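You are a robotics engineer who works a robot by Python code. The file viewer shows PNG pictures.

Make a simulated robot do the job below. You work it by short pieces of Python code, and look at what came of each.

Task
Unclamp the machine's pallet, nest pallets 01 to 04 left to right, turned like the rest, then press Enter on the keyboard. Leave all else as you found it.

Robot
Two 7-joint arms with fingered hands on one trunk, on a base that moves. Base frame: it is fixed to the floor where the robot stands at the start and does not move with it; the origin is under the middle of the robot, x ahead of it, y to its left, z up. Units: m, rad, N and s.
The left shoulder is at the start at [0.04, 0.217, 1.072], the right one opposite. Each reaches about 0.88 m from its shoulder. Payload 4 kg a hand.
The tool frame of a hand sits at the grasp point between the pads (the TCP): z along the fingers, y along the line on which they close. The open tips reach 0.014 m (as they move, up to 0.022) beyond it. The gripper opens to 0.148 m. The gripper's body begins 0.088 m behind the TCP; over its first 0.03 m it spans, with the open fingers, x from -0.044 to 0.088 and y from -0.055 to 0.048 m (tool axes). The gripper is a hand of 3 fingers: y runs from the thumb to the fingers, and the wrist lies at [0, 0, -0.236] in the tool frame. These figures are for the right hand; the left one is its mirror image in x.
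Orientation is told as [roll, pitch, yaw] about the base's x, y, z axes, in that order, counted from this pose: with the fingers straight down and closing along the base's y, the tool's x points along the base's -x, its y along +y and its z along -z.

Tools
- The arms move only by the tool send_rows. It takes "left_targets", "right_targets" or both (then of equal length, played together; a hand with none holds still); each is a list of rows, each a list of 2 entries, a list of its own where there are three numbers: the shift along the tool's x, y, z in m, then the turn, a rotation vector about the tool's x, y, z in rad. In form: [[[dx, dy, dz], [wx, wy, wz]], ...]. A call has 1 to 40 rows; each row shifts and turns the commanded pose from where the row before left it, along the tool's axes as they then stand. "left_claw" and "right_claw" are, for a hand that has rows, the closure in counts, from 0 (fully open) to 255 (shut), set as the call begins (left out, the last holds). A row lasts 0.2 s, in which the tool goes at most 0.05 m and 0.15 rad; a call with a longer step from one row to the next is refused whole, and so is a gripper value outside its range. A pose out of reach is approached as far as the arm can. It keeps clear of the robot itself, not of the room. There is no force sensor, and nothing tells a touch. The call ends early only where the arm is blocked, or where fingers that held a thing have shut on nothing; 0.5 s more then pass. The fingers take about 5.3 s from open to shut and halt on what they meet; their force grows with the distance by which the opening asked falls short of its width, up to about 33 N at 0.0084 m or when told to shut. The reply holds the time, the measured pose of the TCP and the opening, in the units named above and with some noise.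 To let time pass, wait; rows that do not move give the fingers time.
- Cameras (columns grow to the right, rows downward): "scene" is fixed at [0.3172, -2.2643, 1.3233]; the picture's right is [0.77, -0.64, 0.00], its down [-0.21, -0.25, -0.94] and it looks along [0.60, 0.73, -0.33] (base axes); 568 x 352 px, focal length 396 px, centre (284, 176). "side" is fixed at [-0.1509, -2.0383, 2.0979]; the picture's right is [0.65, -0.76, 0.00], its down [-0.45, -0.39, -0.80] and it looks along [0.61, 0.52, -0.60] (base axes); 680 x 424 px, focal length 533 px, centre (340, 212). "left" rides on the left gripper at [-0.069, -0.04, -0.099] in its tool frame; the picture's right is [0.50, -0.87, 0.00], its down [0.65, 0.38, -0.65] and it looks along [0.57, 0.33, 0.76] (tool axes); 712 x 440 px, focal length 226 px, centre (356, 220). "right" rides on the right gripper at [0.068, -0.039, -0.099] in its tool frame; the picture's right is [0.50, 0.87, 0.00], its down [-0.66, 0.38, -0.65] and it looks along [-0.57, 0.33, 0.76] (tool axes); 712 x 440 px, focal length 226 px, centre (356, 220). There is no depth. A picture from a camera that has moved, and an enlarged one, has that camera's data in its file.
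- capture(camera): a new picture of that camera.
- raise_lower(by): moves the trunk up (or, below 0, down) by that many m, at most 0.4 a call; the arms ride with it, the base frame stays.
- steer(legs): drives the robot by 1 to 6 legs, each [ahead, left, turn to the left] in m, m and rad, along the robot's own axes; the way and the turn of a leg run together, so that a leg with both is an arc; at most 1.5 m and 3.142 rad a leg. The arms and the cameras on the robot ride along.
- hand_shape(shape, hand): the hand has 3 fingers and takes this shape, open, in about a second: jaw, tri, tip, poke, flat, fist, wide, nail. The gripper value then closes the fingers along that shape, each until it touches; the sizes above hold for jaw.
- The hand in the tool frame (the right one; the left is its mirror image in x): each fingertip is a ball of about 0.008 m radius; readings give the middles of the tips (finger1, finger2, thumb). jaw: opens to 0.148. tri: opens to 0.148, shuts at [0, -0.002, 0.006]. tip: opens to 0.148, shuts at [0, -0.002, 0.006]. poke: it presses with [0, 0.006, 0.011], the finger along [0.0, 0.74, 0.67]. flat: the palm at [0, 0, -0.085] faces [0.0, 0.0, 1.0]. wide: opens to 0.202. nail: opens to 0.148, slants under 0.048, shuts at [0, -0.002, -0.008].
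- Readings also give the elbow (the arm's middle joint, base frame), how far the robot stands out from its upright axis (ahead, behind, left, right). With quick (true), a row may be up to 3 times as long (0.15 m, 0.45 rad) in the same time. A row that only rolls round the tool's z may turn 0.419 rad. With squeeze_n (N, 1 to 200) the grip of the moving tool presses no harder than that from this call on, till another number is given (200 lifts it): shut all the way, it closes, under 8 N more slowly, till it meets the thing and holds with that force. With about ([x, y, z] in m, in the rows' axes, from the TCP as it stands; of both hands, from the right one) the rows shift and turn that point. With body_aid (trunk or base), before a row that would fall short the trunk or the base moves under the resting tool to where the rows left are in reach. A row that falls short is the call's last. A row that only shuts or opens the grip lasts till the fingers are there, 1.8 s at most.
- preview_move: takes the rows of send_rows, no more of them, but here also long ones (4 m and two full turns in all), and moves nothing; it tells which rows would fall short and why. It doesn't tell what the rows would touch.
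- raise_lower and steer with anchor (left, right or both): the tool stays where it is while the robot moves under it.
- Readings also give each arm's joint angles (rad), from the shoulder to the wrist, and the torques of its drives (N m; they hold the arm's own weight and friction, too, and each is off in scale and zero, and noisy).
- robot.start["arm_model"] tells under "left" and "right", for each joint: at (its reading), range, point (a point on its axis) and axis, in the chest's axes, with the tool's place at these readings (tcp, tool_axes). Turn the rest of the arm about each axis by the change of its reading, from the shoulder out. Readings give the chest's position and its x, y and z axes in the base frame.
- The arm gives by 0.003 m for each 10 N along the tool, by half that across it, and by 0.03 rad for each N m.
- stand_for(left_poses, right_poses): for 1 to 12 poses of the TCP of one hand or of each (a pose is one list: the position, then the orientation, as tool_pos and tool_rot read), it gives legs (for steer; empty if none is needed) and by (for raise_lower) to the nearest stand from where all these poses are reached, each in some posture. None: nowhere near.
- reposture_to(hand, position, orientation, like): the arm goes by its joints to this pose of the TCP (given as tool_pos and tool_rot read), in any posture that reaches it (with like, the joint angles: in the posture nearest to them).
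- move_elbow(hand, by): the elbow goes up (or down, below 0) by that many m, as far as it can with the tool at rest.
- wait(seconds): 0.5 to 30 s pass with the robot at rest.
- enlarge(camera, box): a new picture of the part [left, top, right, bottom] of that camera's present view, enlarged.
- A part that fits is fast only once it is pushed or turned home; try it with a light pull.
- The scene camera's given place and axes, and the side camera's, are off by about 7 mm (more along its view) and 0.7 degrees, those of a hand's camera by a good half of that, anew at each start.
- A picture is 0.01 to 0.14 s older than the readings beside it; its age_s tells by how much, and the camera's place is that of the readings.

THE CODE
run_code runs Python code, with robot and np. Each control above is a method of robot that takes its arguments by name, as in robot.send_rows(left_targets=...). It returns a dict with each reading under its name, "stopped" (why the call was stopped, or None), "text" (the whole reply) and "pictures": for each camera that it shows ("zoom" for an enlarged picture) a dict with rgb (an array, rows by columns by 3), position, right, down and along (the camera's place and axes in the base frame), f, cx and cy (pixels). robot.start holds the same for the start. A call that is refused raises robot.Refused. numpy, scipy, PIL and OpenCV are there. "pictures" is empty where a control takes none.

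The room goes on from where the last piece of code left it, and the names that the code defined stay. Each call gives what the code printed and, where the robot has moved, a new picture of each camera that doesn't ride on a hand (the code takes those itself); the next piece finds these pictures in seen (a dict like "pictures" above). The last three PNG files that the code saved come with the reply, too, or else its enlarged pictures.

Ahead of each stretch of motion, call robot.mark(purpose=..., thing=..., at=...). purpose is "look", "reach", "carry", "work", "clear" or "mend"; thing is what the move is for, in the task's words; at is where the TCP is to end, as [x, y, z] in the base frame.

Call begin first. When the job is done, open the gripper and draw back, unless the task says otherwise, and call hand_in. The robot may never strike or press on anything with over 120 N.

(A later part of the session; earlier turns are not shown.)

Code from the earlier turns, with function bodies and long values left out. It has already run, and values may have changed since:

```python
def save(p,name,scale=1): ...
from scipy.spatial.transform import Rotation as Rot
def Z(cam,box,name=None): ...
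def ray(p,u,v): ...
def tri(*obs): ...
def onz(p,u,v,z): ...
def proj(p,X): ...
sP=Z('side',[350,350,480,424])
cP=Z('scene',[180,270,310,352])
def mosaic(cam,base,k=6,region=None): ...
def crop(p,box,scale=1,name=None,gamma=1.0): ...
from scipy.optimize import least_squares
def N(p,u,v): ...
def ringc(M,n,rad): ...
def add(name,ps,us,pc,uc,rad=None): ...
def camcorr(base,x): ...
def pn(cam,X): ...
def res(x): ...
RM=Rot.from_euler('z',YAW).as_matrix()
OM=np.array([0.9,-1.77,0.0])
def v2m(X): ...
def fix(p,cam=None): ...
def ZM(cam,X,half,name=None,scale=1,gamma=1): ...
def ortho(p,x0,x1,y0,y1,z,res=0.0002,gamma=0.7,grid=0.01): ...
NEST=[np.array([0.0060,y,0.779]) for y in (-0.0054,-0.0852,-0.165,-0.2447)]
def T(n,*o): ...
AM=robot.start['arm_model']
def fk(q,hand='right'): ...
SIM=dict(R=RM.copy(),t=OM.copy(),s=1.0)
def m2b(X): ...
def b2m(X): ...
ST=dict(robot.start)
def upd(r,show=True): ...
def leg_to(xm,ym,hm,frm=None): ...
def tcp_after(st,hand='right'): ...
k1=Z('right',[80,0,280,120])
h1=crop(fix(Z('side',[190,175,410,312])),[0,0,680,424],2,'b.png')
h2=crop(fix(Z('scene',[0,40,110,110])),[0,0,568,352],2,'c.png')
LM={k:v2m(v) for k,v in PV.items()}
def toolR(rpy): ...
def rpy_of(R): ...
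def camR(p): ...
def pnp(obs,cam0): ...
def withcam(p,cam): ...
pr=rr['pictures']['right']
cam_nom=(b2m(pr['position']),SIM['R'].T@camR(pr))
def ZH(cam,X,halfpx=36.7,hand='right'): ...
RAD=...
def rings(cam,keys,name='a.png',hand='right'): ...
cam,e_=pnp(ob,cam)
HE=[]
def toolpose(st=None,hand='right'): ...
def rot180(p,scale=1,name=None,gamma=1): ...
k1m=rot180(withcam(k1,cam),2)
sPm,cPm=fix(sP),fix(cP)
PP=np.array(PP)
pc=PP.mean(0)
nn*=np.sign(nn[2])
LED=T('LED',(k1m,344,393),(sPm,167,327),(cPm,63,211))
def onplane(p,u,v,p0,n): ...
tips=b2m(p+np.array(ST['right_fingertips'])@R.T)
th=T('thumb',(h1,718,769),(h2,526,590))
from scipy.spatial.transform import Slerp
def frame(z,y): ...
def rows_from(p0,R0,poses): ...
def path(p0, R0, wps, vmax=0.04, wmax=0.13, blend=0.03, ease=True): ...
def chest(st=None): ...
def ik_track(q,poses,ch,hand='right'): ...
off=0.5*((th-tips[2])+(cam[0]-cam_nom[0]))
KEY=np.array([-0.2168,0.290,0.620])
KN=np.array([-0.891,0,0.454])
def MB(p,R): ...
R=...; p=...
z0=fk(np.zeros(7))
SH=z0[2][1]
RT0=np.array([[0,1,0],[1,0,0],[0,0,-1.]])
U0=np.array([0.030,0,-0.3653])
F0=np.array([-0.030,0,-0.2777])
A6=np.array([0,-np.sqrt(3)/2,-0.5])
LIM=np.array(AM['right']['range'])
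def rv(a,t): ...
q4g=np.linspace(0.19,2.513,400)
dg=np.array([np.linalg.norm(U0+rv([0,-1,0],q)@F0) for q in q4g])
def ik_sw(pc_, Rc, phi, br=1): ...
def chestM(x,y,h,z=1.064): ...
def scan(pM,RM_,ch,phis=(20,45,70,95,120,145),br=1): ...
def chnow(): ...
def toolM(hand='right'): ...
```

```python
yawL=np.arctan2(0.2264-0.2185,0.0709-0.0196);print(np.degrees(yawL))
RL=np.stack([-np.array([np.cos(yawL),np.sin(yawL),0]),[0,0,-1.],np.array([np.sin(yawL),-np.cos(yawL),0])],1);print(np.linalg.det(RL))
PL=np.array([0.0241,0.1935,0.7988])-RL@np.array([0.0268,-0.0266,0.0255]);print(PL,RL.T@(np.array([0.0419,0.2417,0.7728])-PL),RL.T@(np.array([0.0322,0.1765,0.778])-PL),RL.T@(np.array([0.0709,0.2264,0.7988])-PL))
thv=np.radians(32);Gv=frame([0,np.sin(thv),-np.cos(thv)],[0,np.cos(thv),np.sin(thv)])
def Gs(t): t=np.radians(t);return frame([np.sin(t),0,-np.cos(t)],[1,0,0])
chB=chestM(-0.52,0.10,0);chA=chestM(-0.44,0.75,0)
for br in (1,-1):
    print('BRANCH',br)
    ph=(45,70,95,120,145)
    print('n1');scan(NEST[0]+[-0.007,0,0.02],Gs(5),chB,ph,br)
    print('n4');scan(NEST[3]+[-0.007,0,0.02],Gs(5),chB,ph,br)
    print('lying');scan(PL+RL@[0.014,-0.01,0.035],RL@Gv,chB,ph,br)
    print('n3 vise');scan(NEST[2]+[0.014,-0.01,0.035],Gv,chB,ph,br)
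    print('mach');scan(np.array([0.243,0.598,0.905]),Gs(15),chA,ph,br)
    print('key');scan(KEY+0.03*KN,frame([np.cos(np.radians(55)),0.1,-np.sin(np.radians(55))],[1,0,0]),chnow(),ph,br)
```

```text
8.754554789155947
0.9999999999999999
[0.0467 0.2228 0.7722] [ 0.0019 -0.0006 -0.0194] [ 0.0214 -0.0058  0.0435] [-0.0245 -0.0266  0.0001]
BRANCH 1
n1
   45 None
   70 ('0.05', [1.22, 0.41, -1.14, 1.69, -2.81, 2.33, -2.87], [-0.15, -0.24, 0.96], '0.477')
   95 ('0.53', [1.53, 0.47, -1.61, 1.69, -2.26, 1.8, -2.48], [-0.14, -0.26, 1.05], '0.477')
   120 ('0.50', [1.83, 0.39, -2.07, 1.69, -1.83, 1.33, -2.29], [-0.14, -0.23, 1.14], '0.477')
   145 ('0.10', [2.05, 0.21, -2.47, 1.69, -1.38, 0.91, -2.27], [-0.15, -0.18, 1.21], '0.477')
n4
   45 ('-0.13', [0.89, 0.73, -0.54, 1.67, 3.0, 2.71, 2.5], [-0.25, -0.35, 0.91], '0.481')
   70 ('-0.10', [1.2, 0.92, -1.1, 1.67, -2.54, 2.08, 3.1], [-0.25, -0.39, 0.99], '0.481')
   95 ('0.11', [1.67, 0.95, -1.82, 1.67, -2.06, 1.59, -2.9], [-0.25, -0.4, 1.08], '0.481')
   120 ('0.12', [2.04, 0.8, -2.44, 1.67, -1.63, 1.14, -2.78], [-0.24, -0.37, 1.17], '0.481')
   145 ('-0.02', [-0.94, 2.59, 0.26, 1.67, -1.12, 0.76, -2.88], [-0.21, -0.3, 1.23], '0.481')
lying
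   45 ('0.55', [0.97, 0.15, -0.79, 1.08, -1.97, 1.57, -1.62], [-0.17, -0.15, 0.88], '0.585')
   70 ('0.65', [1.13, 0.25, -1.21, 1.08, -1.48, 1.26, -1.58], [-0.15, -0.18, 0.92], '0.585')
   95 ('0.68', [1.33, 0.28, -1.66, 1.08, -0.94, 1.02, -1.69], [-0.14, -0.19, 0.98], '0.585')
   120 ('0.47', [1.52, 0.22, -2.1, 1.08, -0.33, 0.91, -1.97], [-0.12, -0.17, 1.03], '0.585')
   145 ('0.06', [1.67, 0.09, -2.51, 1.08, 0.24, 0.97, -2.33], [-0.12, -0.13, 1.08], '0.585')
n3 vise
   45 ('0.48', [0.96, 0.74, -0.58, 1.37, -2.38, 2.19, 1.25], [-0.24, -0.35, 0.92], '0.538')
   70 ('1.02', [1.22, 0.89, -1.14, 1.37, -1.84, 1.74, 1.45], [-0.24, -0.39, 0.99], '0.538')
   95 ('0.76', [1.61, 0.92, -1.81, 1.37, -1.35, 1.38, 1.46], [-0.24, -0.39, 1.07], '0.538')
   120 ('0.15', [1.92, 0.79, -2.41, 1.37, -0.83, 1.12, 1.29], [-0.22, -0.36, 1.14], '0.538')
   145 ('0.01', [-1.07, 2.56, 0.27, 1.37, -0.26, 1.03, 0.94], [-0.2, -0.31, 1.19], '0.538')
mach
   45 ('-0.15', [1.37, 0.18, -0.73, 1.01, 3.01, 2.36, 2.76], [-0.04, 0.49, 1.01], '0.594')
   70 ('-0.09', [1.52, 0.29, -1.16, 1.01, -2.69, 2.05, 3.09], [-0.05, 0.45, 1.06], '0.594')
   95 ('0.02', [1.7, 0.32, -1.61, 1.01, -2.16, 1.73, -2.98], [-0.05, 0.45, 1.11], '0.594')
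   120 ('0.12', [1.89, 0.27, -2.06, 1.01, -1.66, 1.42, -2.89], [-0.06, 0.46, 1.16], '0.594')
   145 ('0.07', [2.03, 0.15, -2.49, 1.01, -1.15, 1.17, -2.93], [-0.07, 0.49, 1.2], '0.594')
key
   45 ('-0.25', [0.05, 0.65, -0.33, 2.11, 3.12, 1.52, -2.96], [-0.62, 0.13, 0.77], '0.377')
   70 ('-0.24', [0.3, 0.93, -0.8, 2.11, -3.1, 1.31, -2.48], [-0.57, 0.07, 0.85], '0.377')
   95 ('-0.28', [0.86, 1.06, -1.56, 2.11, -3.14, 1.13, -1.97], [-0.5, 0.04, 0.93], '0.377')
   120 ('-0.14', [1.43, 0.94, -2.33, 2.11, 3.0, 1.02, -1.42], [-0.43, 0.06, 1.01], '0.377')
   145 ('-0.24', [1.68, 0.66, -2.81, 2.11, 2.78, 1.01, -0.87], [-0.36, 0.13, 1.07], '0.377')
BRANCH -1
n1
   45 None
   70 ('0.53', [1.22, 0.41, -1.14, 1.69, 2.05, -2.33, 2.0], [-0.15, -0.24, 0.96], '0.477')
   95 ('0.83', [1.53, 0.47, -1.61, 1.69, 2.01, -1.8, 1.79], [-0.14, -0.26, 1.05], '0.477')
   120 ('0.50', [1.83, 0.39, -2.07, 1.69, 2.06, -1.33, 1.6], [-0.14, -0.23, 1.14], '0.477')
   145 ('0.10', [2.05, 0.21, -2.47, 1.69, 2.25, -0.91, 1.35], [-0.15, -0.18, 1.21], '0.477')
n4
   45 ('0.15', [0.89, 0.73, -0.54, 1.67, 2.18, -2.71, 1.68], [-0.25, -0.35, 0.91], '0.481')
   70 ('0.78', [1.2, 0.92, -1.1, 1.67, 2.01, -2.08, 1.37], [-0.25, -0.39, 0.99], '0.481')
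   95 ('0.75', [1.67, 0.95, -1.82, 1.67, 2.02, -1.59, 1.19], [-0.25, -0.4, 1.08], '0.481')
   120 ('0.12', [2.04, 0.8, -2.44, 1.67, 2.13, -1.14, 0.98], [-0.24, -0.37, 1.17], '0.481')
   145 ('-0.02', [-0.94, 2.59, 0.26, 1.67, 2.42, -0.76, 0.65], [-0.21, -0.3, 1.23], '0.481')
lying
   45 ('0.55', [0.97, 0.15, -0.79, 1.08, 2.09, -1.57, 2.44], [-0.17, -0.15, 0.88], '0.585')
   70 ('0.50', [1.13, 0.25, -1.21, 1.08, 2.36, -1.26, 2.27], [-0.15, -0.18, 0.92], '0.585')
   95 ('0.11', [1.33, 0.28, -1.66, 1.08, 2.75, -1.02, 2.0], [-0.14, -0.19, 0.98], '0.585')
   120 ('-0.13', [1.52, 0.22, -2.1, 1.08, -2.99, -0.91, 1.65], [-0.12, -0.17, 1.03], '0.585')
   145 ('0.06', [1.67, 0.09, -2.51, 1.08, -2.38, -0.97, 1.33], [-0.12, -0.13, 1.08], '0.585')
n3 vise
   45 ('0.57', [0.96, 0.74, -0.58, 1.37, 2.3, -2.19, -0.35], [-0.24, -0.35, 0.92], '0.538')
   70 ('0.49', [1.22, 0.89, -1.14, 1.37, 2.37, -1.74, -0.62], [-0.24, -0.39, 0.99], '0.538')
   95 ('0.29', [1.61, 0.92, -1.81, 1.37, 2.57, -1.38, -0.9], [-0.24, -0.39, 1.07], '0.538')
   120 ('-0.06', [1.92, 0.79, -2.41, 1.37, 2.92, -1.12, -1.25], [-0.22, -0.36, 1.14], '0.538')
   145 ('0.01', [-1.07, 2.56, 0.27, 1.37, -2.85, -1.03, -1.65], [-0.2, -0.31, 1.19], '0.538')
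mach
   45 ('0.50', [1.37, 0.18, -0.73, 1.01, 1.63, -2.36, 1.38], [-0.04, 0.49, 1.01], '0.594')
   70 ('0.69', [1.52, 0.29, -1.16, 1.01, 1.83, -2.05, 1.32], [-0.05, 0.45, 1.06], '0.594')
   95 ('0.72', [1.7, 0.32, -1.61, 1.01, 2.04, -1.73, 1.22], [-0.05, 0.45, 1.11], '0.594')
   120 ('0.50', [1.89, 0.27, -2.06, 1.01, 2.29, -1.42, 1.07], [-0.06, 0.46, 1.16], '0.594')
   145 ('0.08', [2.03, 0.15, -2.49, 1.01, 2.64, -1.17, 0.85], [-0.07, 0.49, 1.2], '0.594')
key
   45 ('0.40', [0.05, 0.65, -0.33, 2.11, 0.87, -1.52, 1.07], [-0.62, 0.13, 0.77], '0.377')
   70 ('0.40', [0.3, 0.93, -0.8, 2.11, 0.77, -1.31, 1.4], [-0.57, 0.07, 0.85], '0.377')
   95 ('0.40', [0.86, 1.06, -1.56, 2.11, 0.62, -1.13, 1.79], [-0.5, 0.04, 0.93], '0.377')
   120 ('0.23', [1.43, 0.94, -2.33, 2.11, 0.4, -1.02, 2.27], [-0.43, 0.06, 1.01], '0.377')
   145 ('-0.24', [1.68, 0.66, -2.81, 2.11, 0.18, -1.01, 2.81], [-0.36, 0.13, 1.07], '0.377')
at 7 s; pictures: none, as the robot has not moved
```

```python
ch=chnow();q0=np.array(ST['right_joint angles']);p0,_=toolM()
def dirp(pitch,yaw=0): pitch,yaw=np.radians([pitch,yaw]);return np.array([np.cos(pitch)*np.cos(yaw),np.cos(pitch)*np.sin(yaw),-np.sin(pitch)])
for pe,pit,yw,ph in (([-0.31,0.30,0.72],55,5,75),([-0.28,0.33,0.85],70,10,80),([-0.25,0.40,0.98],80,20,90),([-0.34,0.30,0.68],55,5,60),([-0.25,0.45,0.9],70,30,95)):
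    pe=np.array(pe);Re=frame(dirp(pit,yw),[1,0,0]);m,qe,_,_=ik_sw(ch[1].T@(pe-ch[0]),ch[1].T@Re,np.radians(ph),-1)
    print(pe,m,qe.round(2))
    tr=np.array([ch[0]+ch[1]@fk(q0+(qe-q0)*s)[0] for s in np.linspace(0,1,11)]);u=(pe-p0)/np.linalg.norm(pe-p0)
    tt=np.clip((tr-p0)@u,0,np.linalg.norm(pe-p0));print(tr.round(2).tolist(),np.linalg.norm(tr-p0-tt[:,None]*u,axis=1).max())
```

```text
Traceback (most recent call last):
  File "code23", line 4, in <module>
    pe=np.array(pe);Re=frame(dirp(pit,yw),[1,0,0]);m,qe,_,_=ik_sw(ch[1].T@(pe-ch[0]),ch[1].T@Re,np.radians(ph),-1)
                                                   ^^^^^^^^
TypeError: cannot unpack non-iterable NoneType object
at 7 s; pictures: none, as the robot has not moved
```

```python
for pe,pit,yw,ph in (([-0.28,0.30,0.66],50,5,75),([-0.25,0.36,0.80],75,10,80),([-0.25,0.40,0.98],80,20,100),([-0.25,0.40,0.98],80,20,120),([-0.25,0.45,0.9],70,30,95),([-0.27,0.40,0.85],85,20,110),([-0.20,0.48,1.08],65,30,110),([-0.30,0.36,0.70],75,20,90)):
    pe=np.array(pe);Re=frame(dirp(pit,yw),[1,0,0]);s_=ik_sw(ch[1].T@(pe-ch[0]),ch[1].T@Re,np.radians(ph),-1)
    if s_ is None: print(pe,None);continue
    m,qe,_,dd=s_
    print(pe,m,qe.round(2),dd)
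    tr=np.array([ch[0]+ch[1]@fk(q0+(qe-q0)*s)[0] for s in np.linspace(0,1,11)]);u=(pe-p0)/np.linalg.norm(pe-p0)
    tt=np.clip((tr-p0)@u,0,np.linalg.norm(pe-p0));print('   ',tr.round(2).tolist(),np.linalg.norm(tr-p0-tt[:,None]*u,axis=1).max())
```

```text
[-0.28  0.3   0.66] 0.2059527112438575 [ 0.27  0.99 -0.9   2.31  0.6  -1.44  1.62] 0.3253739090272698
    [[-0.32, 0.55, 1.21], [-0.29, 0.58, 1.15], [-0.28, 0.61, 1.11], [-0.28, 0.64, 1.1], [-0.26, 0.65, 1.1], [-0.22, 0.64, 1.09], [-0.17, 0.59, 1.06], [-0.13, 0.53, 0.98], [-0.13, 0.45, 0.87], [-0.18, 0.38, 0.75], [-0.28, 0.3, 0.66]] 0.1903012255493823
[-0.25  0.36  0.8 ] 0.3011137441569165 [ 1.26  0.85 -1.3   2.21  1.83 -1.96  1.94] 0.3506662920230922
    [[-0.32, 0.55, 1.21], [-0.31, 0.59, 1.18], [-0.33, 0.64, 1.18], [-0.33, 0.68, 1.21], [-0.3, 0.69, 1.25], [-0.23, 0.67, 1.27], [-0.15, 0.63, 1.23], [-0.09, 0.58, 1.13], [-0.09, 0.51, 1.0], [-0.16, 0.44, 0.88], [-0.25, 0.36, 0.8]] 0.21929275930731015
[-0.25  0.4   0.98] 0.47532666980706795 [ 2.05  0.72 -1.7   2.02  2.39 -1.79  1.85] 0.40036850183214917
    [[-0.32, 0.55, 1.21], [-0.33, 0.59, 1.2], [-0.35, 0.64, 1.21], [-0.37, 0.68, 1.26], [-0.35, 0.71, 1.32], [-0.28, 0.7, 1.36], [-0.2, 0.67, 1.35], [-0.13, 0.62, 1.27], [-0.12, 0.55, 1.16], [-0.16, 0.48, 1.05], [-0.25, 0.4, 0.98]] 0.21787541522533307
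[-0.25  0.4   0.98] 0.4373348156122554 [ 2.35  0.63 -2.13  2.02  2.38 -1.39  1.57] 0.40036850183214917
    [[-0.32, 0.55, 1.21], [-0.33, 0.58, 1.2], [-0.36, 0.63, 1.2], [-0.38, 0.67, 1.23], [-0.36, 0.7, 1.28], [-0.31, 0.71, 1.31], [-0.22, 0.69, 1.31], [-0.15, 0.64, 1.25], [-0.12, 0.56, 1.16], [-0.16, 0.48, 1.05], [-0.25, 0.4, 0.98]] 0.1951111995153263
[-0.25  0.45  0.9 ] 0.29599835995280444 [ 1.74  0.7  -1.57  2.22  1.94 -1.67  2.07] 0.34932186572654655
    [[-0.32, 0.55, 1.21], [-0.32, 0.59, 1.18], [-0.35, 0.64, 1.18], [-0.37, 0.68, 1.21], [-0.36, 0.71, 1.26], [-0.31, 0.71, 1.29], [-0.24, 0.7, 1.28], [-0.17, 0.66, 1.21], [-0.15, 0.61, 1.1], [-0.18, 0.53, 0.98], [-0.25, 0.45, 0.9]] 0.18026012117716234
[-0.27  0.4   0.85] 0.3865652096353642 [ 1.92  0.68 -1.96  2.13  2.07 -1.48  1.82] 0.3728469414900632
    [[-0.32, 0.55, 1.21], [-0.32, 0.58, 1.18], [-0.34, 0.62, 1.18], [-0.36, 0.67, 1.19], [-0.34, 0.7, 1.23], [-0.29, 0.71, 1.25], [-0.21, 0.69, 1.22], [-0.14, 0.64, 1.15], [-0.13, 0.57, 1.03], [-0.17, 0.49, 0.92], [-0.27, 0.4, 0.85]] 0.20124317525721327
[-0.2   0.48  1.08] 0.5399371919229812 [ 2.24  0.56 -1.73  1.83  2.32 -1.54  1.77] 0.44494025082082383
    [[-0.32, 0.55, 1.21], [-0.33, 0.59, 1.2], [-0.36, 0.64, 1.22], [-0.38, 0.69, 1.27], [-0.37, 0.72, 1.34], [-0.32, 0.73, 1.39], [-0.24, 0.7, 1.4], [-0.16, 0.66, 1.36], [-0.12, 0.61, 1.27], [-0.14, 0.55, 1.16], [-0.2, 0.48, 1.08]] 0.26105526882237856
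[-0.3   0.36  0.7 ] 0.22810970232432037 [ 1.14  0.92 -1.57  2.29  1.41 -1.62  1.91] 0.33131395157854077
    [[-0.32, 0.55, 1.21], [-0.3, 0.58, 1.16], [-0.31, 0.62, 1.14], [-0.31, 0.65, 1.14], [-0.29, 0.67, 1.16], [-0.24, 0.67, 1.16], [-0.18, 0.64, 1.12], [-0.13, 0.59, 1.02], [-0.13, 0.52, 0.9], [-0.19, 0.44, 0.78], [-0.3, 0.36, 0.7]] 0.20907368981810628
at 7 s; pictures: none, as the robot has not moved
```

```python
pe=np.array([-0.265,0.43,0.88]);Re=frame(dirp(72,27),[1,0,0]);m,qe,_,dd=ik_sw(ch[1].T@(pe-ch[0]),ch[1].T@Re,np.radians(95),-1)
tr=np.array([ch[0]+ch[1]@fk(q0+(qe-q0)*s)[0] for s in np.linspace(0,1,11)]);u=(pe-p0)/np.linalg.norm(pe-p0)
tt=np.clip((tr-p0)@u,0,np.linalg.norm(pe-p0));dev=np.linalg.norm(tr-p0-tt[:,None]*u,axis=1).max();print(m,qe,tr.round(2).tolist(),dev)
assert dev<0.195 and m>0.2
pb,Rb=MB(pe,Re)
robot.mark(purpose='reach',thing="CLAMP key that unclamps the machine's pallet",at=pb.tolist())
upd(robot.hand_shape(shape='poke',hand='right'),False);print(ST['right_fingertips'])
upd(robot.reposture_to(hand='right',position=pb.tolist(),orientation=rpy_of(Rb).tolist(),like=qe.tolist()))
rr=robot.capture(camera='right');pr=rr['pictures']['right'];rot180(pr,1.5,'r.png',0.8);print(toolM())
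```

```text
0.24172885880761452 [ 1.7149  0.7426 -1.5978  2.2715  1.9261 -1.6787  2.0781] [[-0.32, 0.55, 1.21], [-0.32, 0.58, 1.18], [-0.35, 0.63, 1.18], [-0.37, 0.68, 1.2], [-0.36, 0.7, 1.25], [-0.31, 0.71, 1.27], [-0.24, 0.69, 1.26], [-0.17, 0.65, 1.18], [-0.15, 0.59, 1.07], [-0.19, 0.52, 0.96], [-0.26, 0.43, 0.88]] 0.17294901640274662
[[0.0149, 0.0073, -0.0317], [-0.0149, 0.009, -0.0312], [-0.0003, 0.0019, 0.0056]]
t: 16.3
left_tool_pos: [0.3247, -1.0064, 1.1137]
left_tool_rot: [0.0, 0.004, 0.321]
left_finger_gap: 0.1479
left_shape: jaw
left_fingertips: [[-0.0703, 0.0406, 0.0062], [0.0715, 0.0408, 0.0055], [-0.0001, -0.0823, 0.0063]]
left_joint angles: [2.358, 0.991, -1.751, 1.717, -2.126, 2.604, -1.843]
left_joint torques: [11.51, -6.74, 7.94, -2.02, 0.1, 0.01, 0.17]
left_elbow: [0.0863, -0.92, 1.228]
right_tool_pos: [0.5065, -1.4492, 0.8883]
right_tool_rot: [0.279, 0.142, -1.244]
right_finger_gap: 0.0001
right_shape: poke
right_fingertips: [[0.0171, 0.009, -0.0328], [-0.0172, 0.0087, -0.032], [-0.0001, 0.0008, 0.0058]]
right_joint angles: [1.744, 0.742, -1.627, 2.286, 1.929, -1.663, 2.086]
right_joint torques: [14.91, -0.45, 5.6, -0.58, -0.04, -0.02, 0.03]
right_elbow: [0.5038, -1.7774, 1.1196]
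trunk travel left (down, up): [-0.242, 0.264]
robot x, y, heading: [0.0554, -1.4649, 0.32]
stands out: [0.495, 0.276, 0.579, 0.505]
chest position: [0.0587, -1.4594, 1.0719]
chest axes: [[0.9487, 0.3163, -0.0039], [-0.3163, 0.9487, -0.0006], [0.0035, 0.0018, 1.0]]
(array([-0.2651,  0.4309,  0.8802]), array([[-0.0016,  0.9614,  0.2752],
       [ 0.9899, -0.0374,  0.1365],
       [ 0.1415,  0.2726, -0.9517]]))
at 16 s; pictures: scene, side, r.png
```

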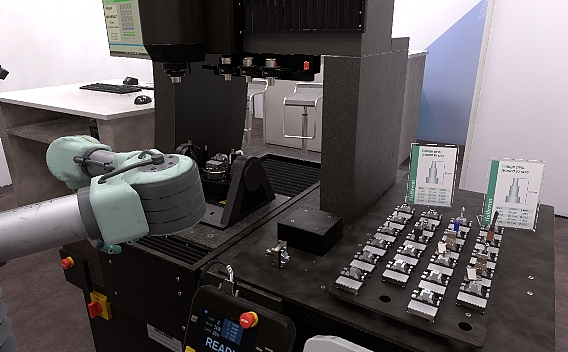

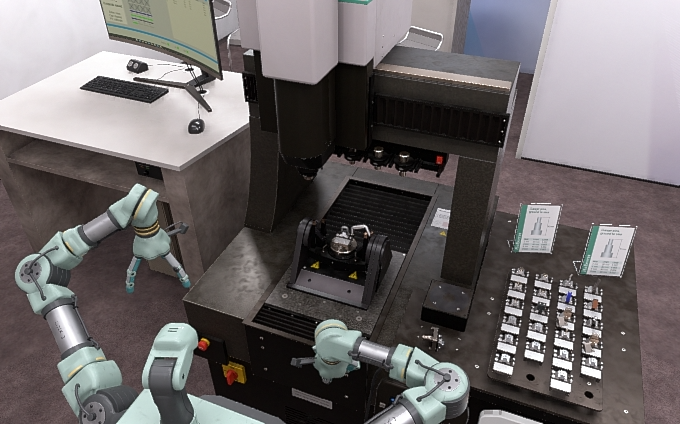

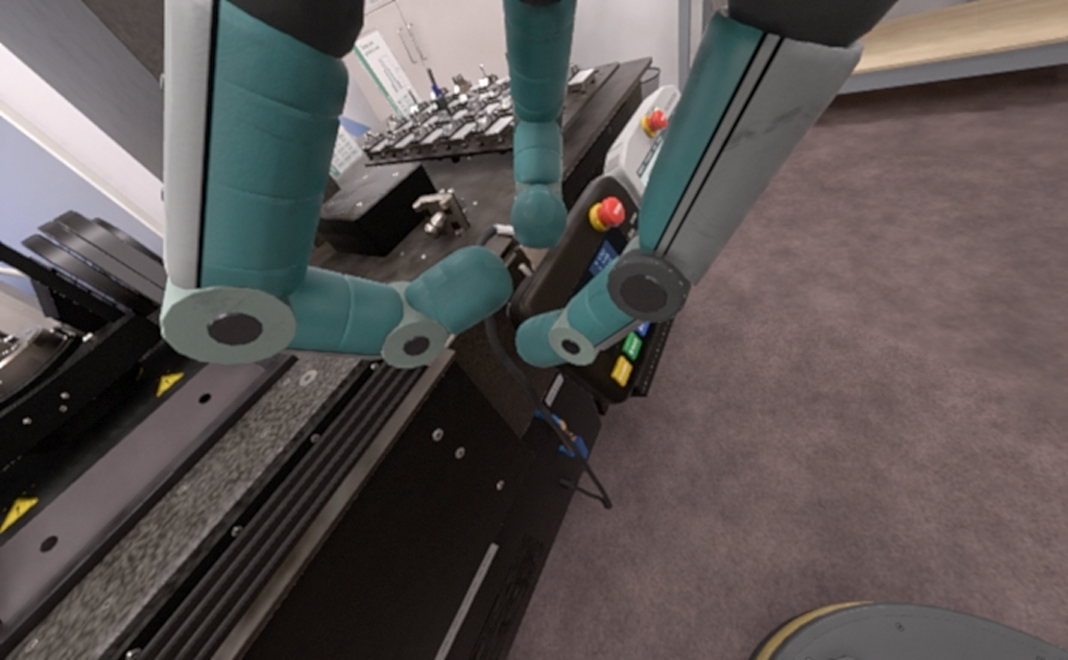

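```python
LM['f6']=np.array([LM['f5'][0],LM['f5'][1],LM['f3'][2]]);RAD['f6']=.005
prr=rot180(pr,1.5)
def Nr(q,u,v): return -N(q,u+.5,v+.5)
pk={'f4':(437,434),'f5':(460,452),'f6':(500,485),'g2':(308,378),'h2':(204,398),'h1':(49,543)}
cam_nom=(b2m(pr['position']),SIM['R'].T@camR(pr))
obs0=[(LM[k],Nr(prr,*uv)) for k,uv in pk.items()]+[(np.array([0.0419,0.2417,0.7728]),Nr(prr,432,228)),(KEY,Nr(prr,623,372))]
cam,e_=pnp(obs0,cam_nom);print(cam[0],cam_nom[0],e_.round(0).tolist())
ob=rings(cam,['f4','f5','f6','b1','b3','b4','b2'])
zk=rot180(ZH(cam,KEY+[0,-0.03,0]),1.5,'b.png',0.7)
zl=rot180(ZH(cam,PL+[0,-0.02,0]),2,'c.png',0.7)
```

```text
[-0.3245  0.4887  0.9703] [-0.3312  0.4862  0.9743] [[-4.0, -2.0], [0.0, -1.0], [1.0, 2.0], [1.0, 3.0], [-2.0, -1.0], [0.0, 1.0], [2.0, -8.0], [-2.0, 1.0]]
at 16 s; pictures: a.png, b.png, c.png
```

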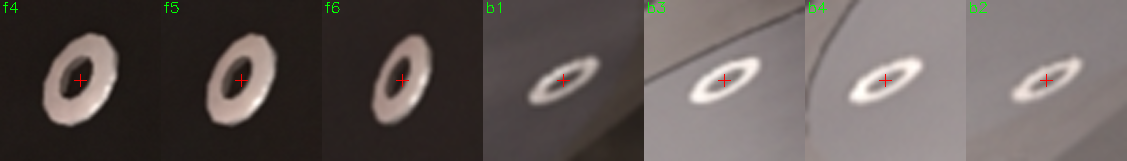

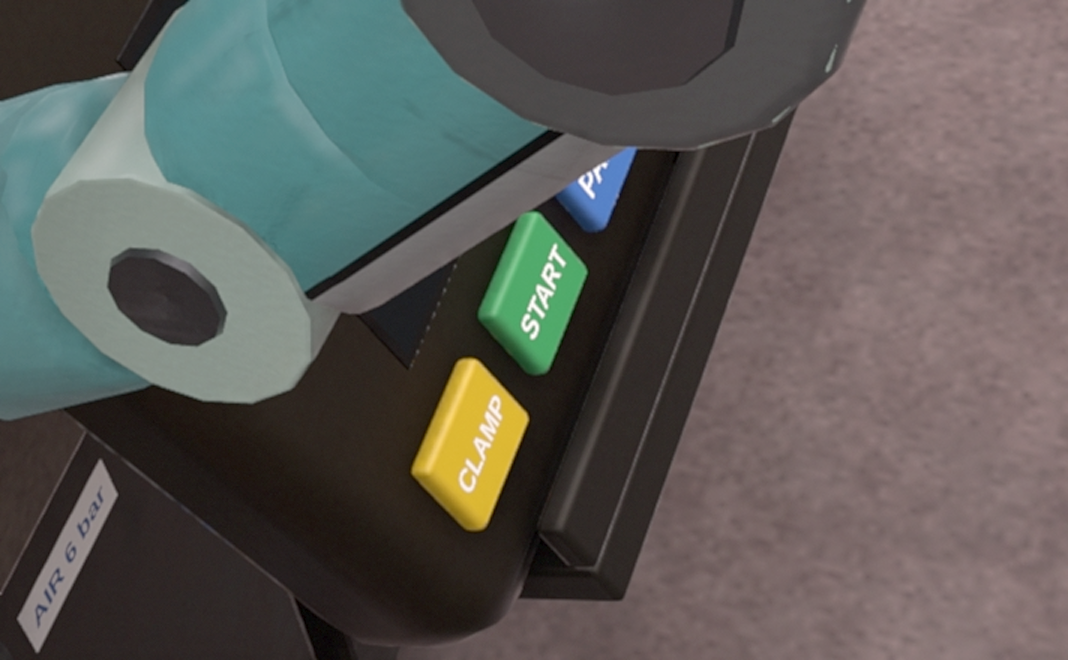

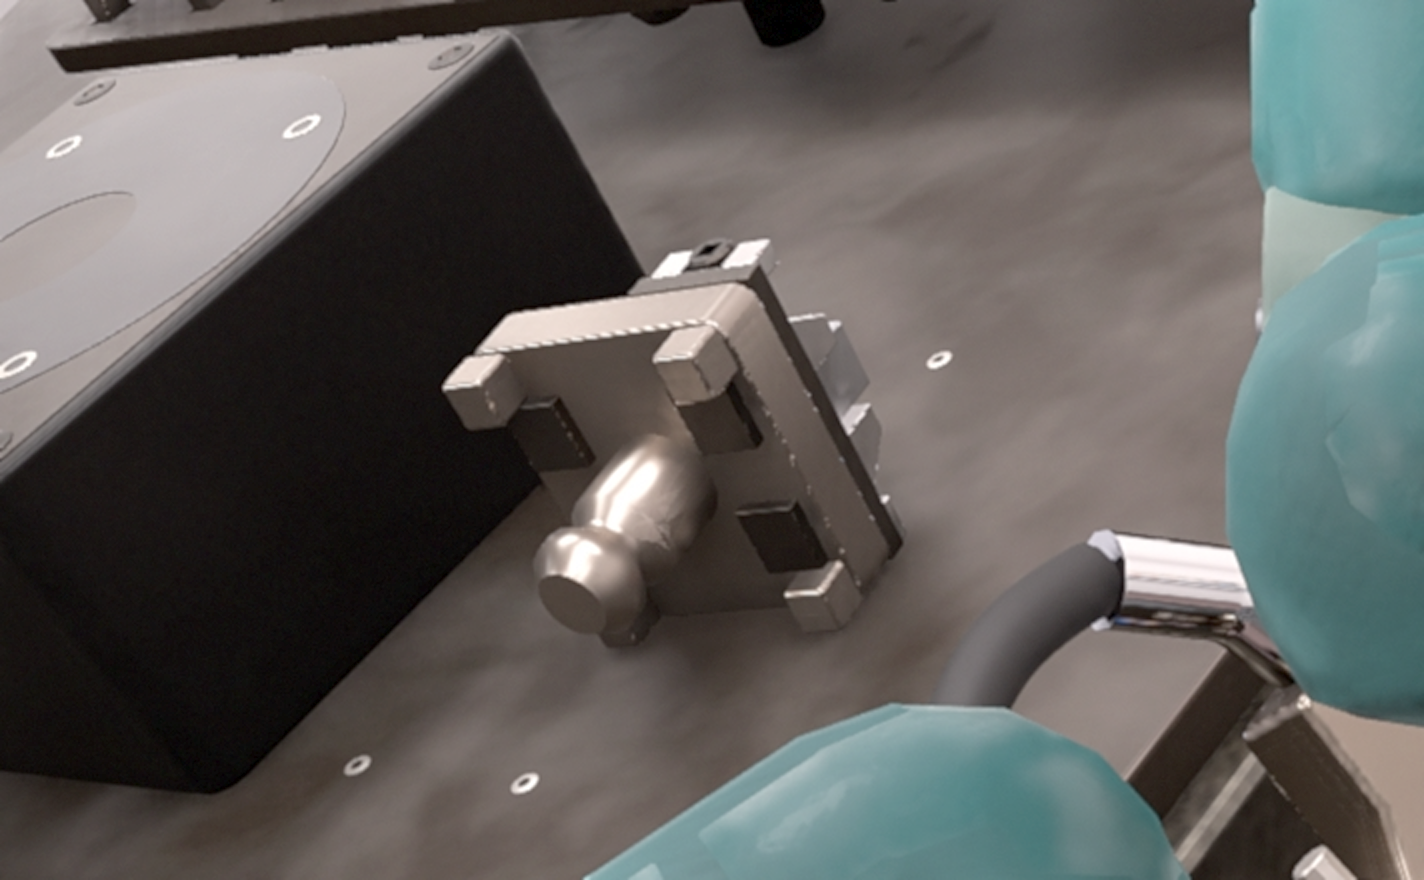

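```python
ob2=ob+rings(cam,['g2','t7'])
zh=ZH(cam,LM['h1']);zh2=ZH(cam,LM['h2'])
def darkc(z,n,rad):
    q=dict(z);q['rgb']=255-z['rgb'];return ringc(q,n,rad)
ob2+=[(LM['h1'],darkc(zh,pn(cam,LM['h1']),55),'h1'),(LM['h2'],darkc(zh2,pn(cam,LM['h2']),40),'h2')]
cam,e_=pnp(ob2,cam);print(cam[0],e_.round(1).tolist())
def nomavg(n=6,hand='right'):
    ps=[robot.capture(camera=hand)['pictures'][hand] for i in range(n)]
    P_=np.array([p['position'] for p in ps]);R_=Rot.from_matrix([camR(p) for p in ps])
    print('nom sd',P_.std(0),(R_*R_.mean().inv()).as_rotvec().std(0))
    return P_.mean(0),R_.mean().as_matrix()
nom=nomavg()
HE.append(dict(st=dict(ST),nom=nom,cam=cam))
for h_ in HE:
    p,R=toolpose(h_['st']);print(R.T@(h_['nom'][0]-p),(R.T@h_['nom'][1]).T.ravel())
zk=rot180(ZH(cam,KEY+[0,-0.03,0]),1.5,'b.png',0.7)
for k in 'abcde': pass
tp=np.array(ST['right_fingertips'][2]);p,R=toolM();zt=rot180(ZH(cam,p+R@tp),1.5,'c.png',0.7)
```

```text
[-0.3253  0.4891  0.9694] [[-0.7, -0.2], [-0.4, 0.0], [0.1, -0.0], [0.2, 0.2], [-0.1, -0.1], [-0.2, -0.2], [-0.0, -0.1], [18.3, 27.7], [-0.2, -0.2], [-0.4, 0.3], [0.6, -2.0]]
nom sd [0. 0. 0.] [0. 0. 0.]
[ 0.0672 -0.0378 -0.0992] [ 0.4978  0.8673  0.0009 -0.6557  0.377  -0.6542 -0.5677  0.3251  0.7564]
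[ 0.0682 -0.04   -0.1002] [ 0.5     0.866   0.0028 -0.6555  0.3805 -0.6524 -0.566   0.3244  0.7579]
at 16 s; pictures: a.png, b.png, c.png
```

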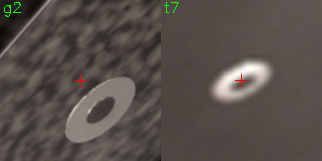

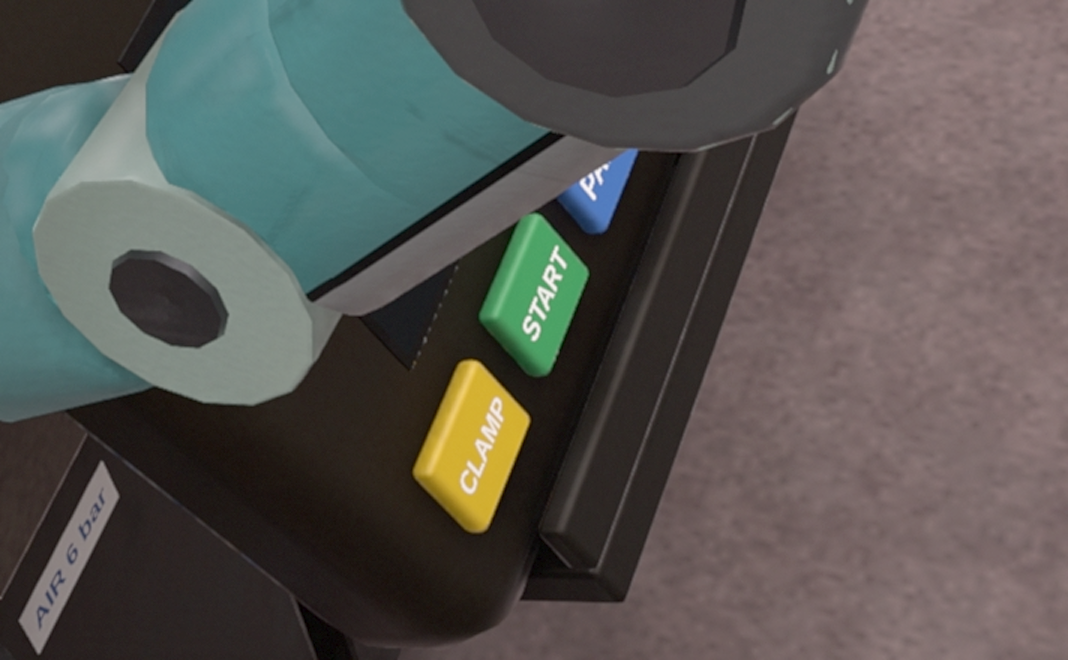

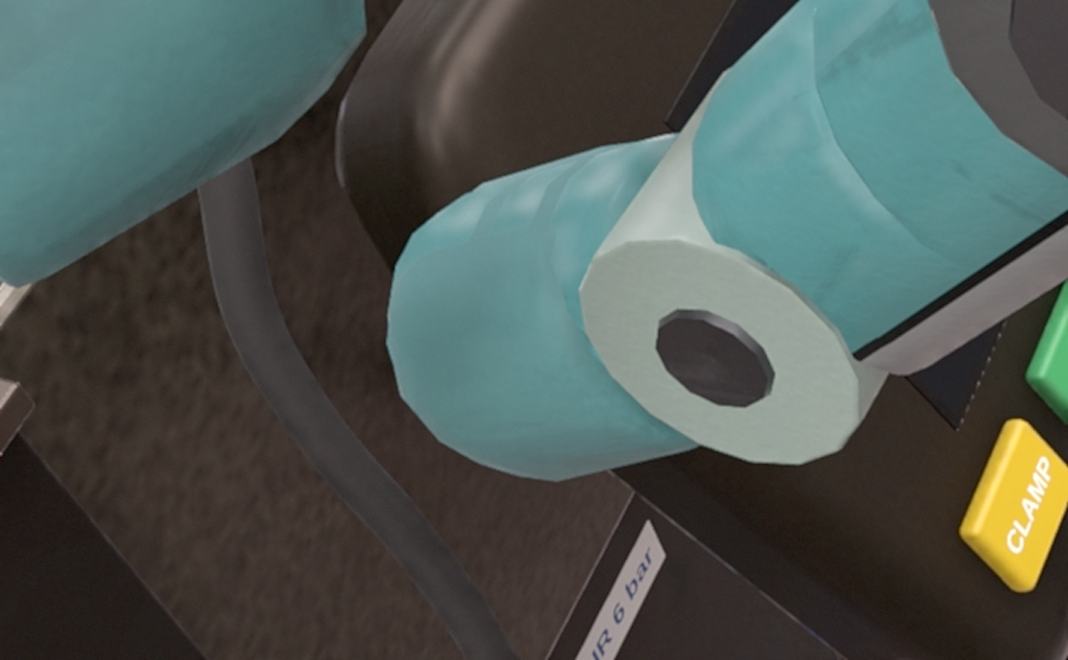

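```python
ob2=[o for o in ob2 if o[2] not in('g2','h2')];cam,e_=pnp(ob2,cam);HE[-1]['cam']=cam
CP0=np.array([0.068,-0.0392,-0.0993]);al=np.array([-0.5665,0.327,0.7564]);rt=np.array([0.5,0.866,0]);al/=np.linalg.norm(al);rt-=al*(rt@al);rt/=np.linalg.norm(rt);CR0=np.stack([rt,np.cross(al,rt),al],1)
def tool_from_nom(nom): R=nom[1]@CR0.T;return nom[0]-R@CP0,R
TIPS3=[(HE[0]['nom'],np.array([0.0,-0.082,0.006]),th,0.001)]
BEAR=[(np.array([0,0.001,0.0058]),-N(zt,518,338),0.008)]
CAL={}
def calib(show=True):
    def unpack(x):
        Rs=rv([0,0,1],x[0])@RM@Rot.from_rotvec([x[11],x[12],0]).as_matrix();s=1+x[4]
        t=OM+x[1:4]+RM@[0,0,0.8]-s*Rs@[0,0,0.8]
        return Rs,t,s,CP0+x[5:8],CR0@Rot.from_rotvec(x[8:11]).as_matrix()
    def f_(x):
        Rs,t,s,cp,cr=unpack(x);r=[x/np.array([.008,.015,.015,.015,.01,.003,.003,.003,.005,.005,.005,.001,.001])]
        for h_ in HE:
            p,R=tool_from_nom(h_['nom']);w=h_.get('w',1)
            r+=[w*((p+R@cp-t)@Rs/s-h_['cam'][0])/0.0005,w*Rot.from_matrix(Rs.T@R@cr@h_['cam'][1].T).as_rotvec()/0.0012]
        for nom,tp,X,sd in TIPS3:
            p,R=tool_from_nom(nom);r.append(((p+R@tp-t)@Rs/s-X)/sd)
        for tp,n,sd in BEAR: r.append((pn((cp,cr),tp)-n)/sd)
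        return np.concatenate(r)
    s_=least_squares(f_,np.zeros(13),x_scale=0.01)
    Rs,t,s,cp,cr=unpack(s_.x);SIM.update(R=Rs,t=t,s=s);CAL.update(cp=cp,cr=cr)
    if show:
        print('x',s_.x);print('sd',np.sqrt(np.diag(np.linalg.inv(s_.jac.T@s_.jac))));print(s_.fun[13:13+6*len(HE)].reshape(-1,6).round(1),s_.fun[13+6*len(HE):].round(1))
calib()
zk=rot180(ZH(cam,KEY+[0,-0.03,0]),1.5)
KEY2=T('key',(k1m,284,553),(zk,483,446))
Rk=frame(dirp(52,5),[1,0,0]);TIP=np.array([0,0.001,0.0058])
def keypose(gap): return KEY2+(0.008+gap)*KN-Rk@TIP,Rk
p,R=tool_from_nom(nom)
ps=path(p,R,[MB(np.array([-0.262,0.33,0.70]),frame(dirp(68,10),[1,0,0])),MB(*keypose(0.025))],vmax=0.035,wmax=0.08)
print(len(ps),robot.preview_move(right_targets=rows_from(p,R,ps))['text'])
for (q,e_,el),(pp,_) in zip(ik_track(ST['right_joint angles'],ps,chest()),ps): print(b2m(pp),q.round(2),round(e_,2),el.round(2))
```

```text
x [ 0.006  -0.007   0.0026  0.008  -0.0069  0.0017  0.0024  0.0079  0.003  -0.0012 -0.0006 -0.0003 -0.    ]
sd [0.0035 0.0016 0.0018 0.0012 0.002  0.0005 0.0004 0.0009 0.0011 0.0022 0.0028 0.0008 0.0008]
[[-0.5  0.1  0.3  0.7 -0.4 -1.2]
 [-0.3 -1.4  0.4 -0.3  0.3  1.2]] [ 1.6  2.6 -1.4 -0.4  1.7]
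key [-0.2174  0.2909  0.6228] [0.3 0.3]
12 every row is in reach
right fingertips at the last pose, as now bent (base frame): [[0.548, -1.566, 0.682], [0.559, -1.598, 0.679], [0.568, -1.574, 0.645]]
[-0.265   0.4256  0.8739] [ 1.72  0.75 -1.63  2.28  1.9  -1.66  2.08] 0.0 [-0.37  0.12  1.11]
[-0.2646  0.4143  0.8534] [ 1.67  0.78 -1.65  2.3   1.83 -1.65  2.07] 0.0 [-0.38  0.11  1.09]
[-0.2641  0.3983  0.8242] [ 1.59  0.82 -1.66  2.32  1.71 -1.64  2.04] 0.0 [-0.39  0.1   1.07]
[-0.2636  0.3822  0.7949] [ 1.51  0.86 -1.68  2.32  1.6  -1.62  2.01] 0.0 [-0.4   0.08  1.05]
[-0.2631  0.366   0.7655] [ 1.43  0.9  -1.7   2.31  1.48 -1.58  1.97] 0.0 [-0.41  0.07  1.03]
[-0.2626  0.3499  0.7362] [ 1.35  0.93 -1.71  2.29  1.36 -1.53  1.92] 0.0 [-0.43  0.07  1.01]
[-0.2617  0.3347  0.7093] [ 1.27  0.96 -1.72  2.26  1.23 -1.47  1.88] 0.0 [-0.44  0.06  0.99]
[-0.2597  0.322   0.6884] [ 1.2   0.99 -1.73  2.25  1.07 -1.42  1.87] 0.0 [-0.45  0.05  0.98]
[-0.2568  0.3113  0.6723] [ 1.12  1.02 -1.73  2.24  0.89 -1.36  1.89] 0.0 [-0.47  0.05  0.97]
[-0.2539  0.3007  0.6567] [ 1.04  1.04 -1.74  2.22  0.7  -1.3   1.91] 0.0 [-0.48  0.04  0.95]
[-0.2519  0.2933  0.6458] [ 0.99  1.05 -1.74  2.19  0.57 -1.26  1.94] 0.0 [-0.49  0.04  0.95]
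[-0.2511  0.2906  0.6418] [ 0.96  1.05 -1.73  2.18  0.52 -1.25  1.95] 0.0 [-0.49  0.04  0.94]
at 16 s; pictures: scene, side, 154_zoom.png
```

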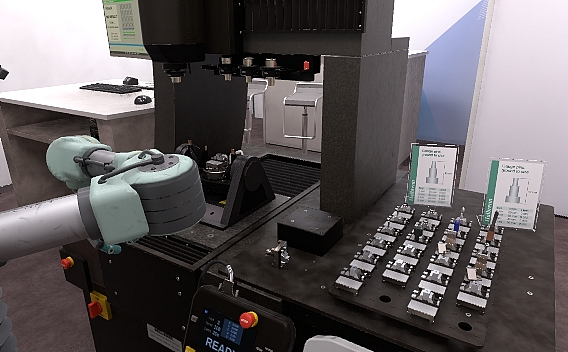

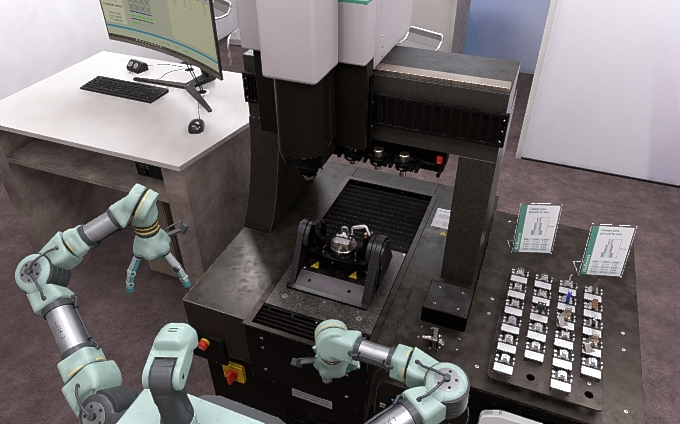

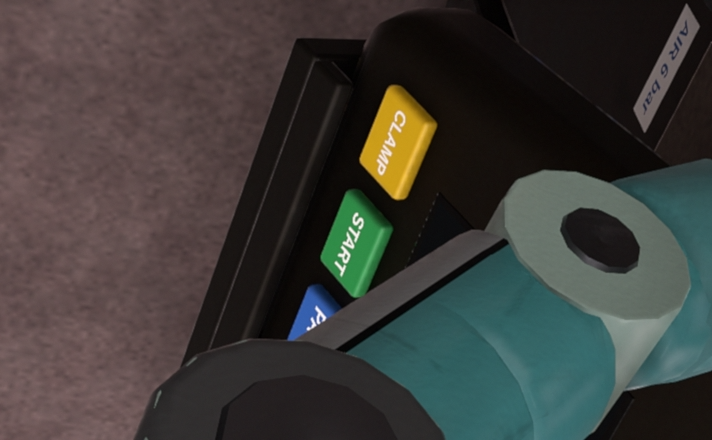

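```python
CMD=[pb,Rb]
def go(wpsM,vmax=0.03,wmax=0.1,claw=None,squeeze=None,ease=True,hold=0,show=False,poses=None):
    ps=path(CMD[0],CMD[1],[MB(w[0],w[1])+tuple(w[2:]) for w in wpsM],vmax,wmax,ease=ease) if poses is None else poses
    ps=ps+[ps[-1]]*hold
    rows=rows_from(CMD[0],CMD[1],ps);assert len(rows)<=40,len(rows)
    kw={}
    if claw is not None: kw['right_claw']=int(claw)
    if squeeze is not None: kw['squeeze_n']=squeeze
    r=upd(robot.send_rows(right_targets=rows,**kw),show)
    p,R=toolpose()
    print('rows',len(rows),'t',r['t'],'stopped',r['stopped'],'err mm',((p-ps[-1][0])@SIM['R']*1000).round(1),'rot',Rot.from_matrix(SIM['R'].T@R@ps[-1][1].T@SIM['R']).as_rotvec().round(4),'q',r['right_joint angles'],'gap',r['right_finger_gap'],'tips',r['right_fingertips'],'tq',r['right_joint torques'])
    CMD[:]=ps[-1] if not r['stopped'] else (p,R)
    if r['stopped']: print(r['text'])
    return r
def look(name='r.png',gamma=0.8):
    global pr,nom,cam
    pr=robot.capture(camera='right')['pictures']['right'];nom=(np.array(pr['position']),camR(pr))
    p,R=tool_from_nom(nom);cam=(b2m(p+R@CAL['cp']),SIM['R'].T@R@CAL['cr'])
    print('nom-cmd mm',((p-CMD[0])@SIM['R']*1000).round(1),Rot.from_matrix(SIM['R'].T@R@CMD[1].T@SIM['R']).as_rotvec().round(4))
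    return rot180(withcam(pr,cam),1.5,name,gamma)
robot.mark(purpose='reach',thing="CLAMP key that unclamps the machine's pallet",at=m2b(keypose(0.025)[0]).tolist())
r=go([(np.array([-0.262,0.33,0.70]),frame(dirp(68,10),[1,0,0])),keypose(0.025)],vmax=0.028,wmax=0.07)
print(r['pictures'].keys())
v=look()
```

```text
rows 14 t 19.6 stopped None err mm [-1.2 -0.5 -1.7] rot [0.0013 0.0013 0.0037] q [0.935, 1.065, -1.696, 2.194, 0.524, -1.246, 1.932] gap 0.0001 tips [[0.0171, 0.009, -0.0328], [-0.0172, 0.0087, -0.032], [-0.0001, 0.0008, 0.0058]] tq [9.48, 5.84, 4.56, 3.2, -0.4, -0.14, 0.06]
dict_keys([])
nom-cmd mm [-0.3 -0.1  1.2] [0.0002 0.0004 0.0052]
at 20 s; pictures: scene, side, r.png
```

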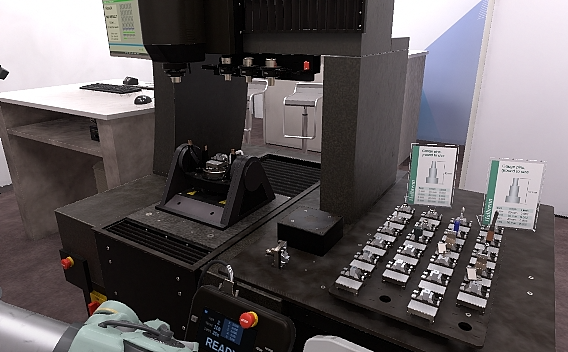

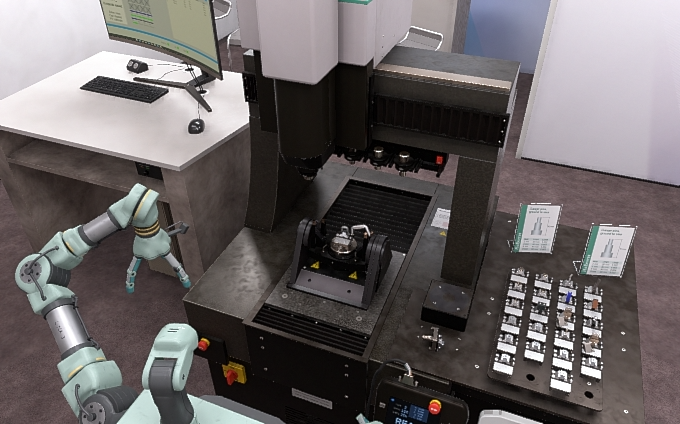

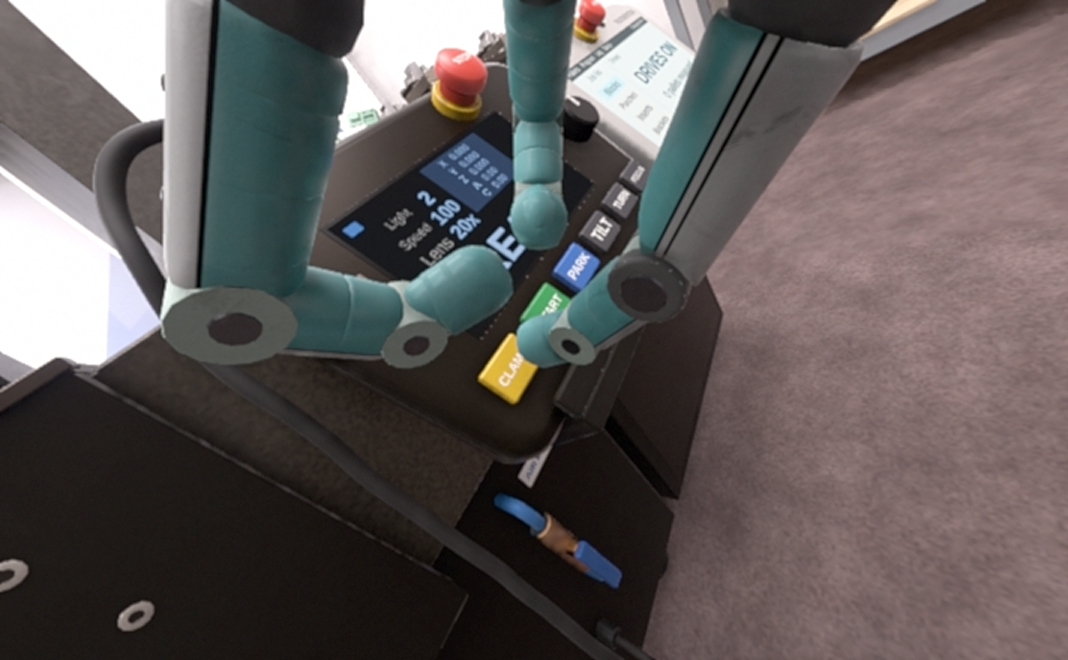

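```python
print(proj(v,[KEY2,LM['f4'],LM['f5'],LM['f6'],PP[0],PP[1]]))
ob=rings(cam,['f5'],name=None)
za=rot180(ZH(cam,KEY2+[0,-0.02,0],55),2,'a.png',0.8)
zb=rot180(ZH(cam,0.5*(PP[0]+PP[1])+[0,-0.01,0],60),2,'b.png',0.8)
zc=rot180(withcam(Z('right',[230,340,360,440]),cam),1.5,'c.png',1.2)
print(proj(za,KEY2),proj(zb,PP))
```

```text
[[513.6515 368.4596]
 [ -1.4773 578.9353]
 [131.7452 619.3601]
 [343.1456 683.4975]
 [351.7375 230.5504]
 [418.363  170.2983]]
[[603.4985 607.4724]] [[ 472.3537  644.7193]
 [ 797.9997  350.2246]
 [1087.4413  563.9504]
 [1308.9916  342.3442]
 [ 308.4663  642.9193]]
at 20 s; pictures: a.png, b.png, c.png
```

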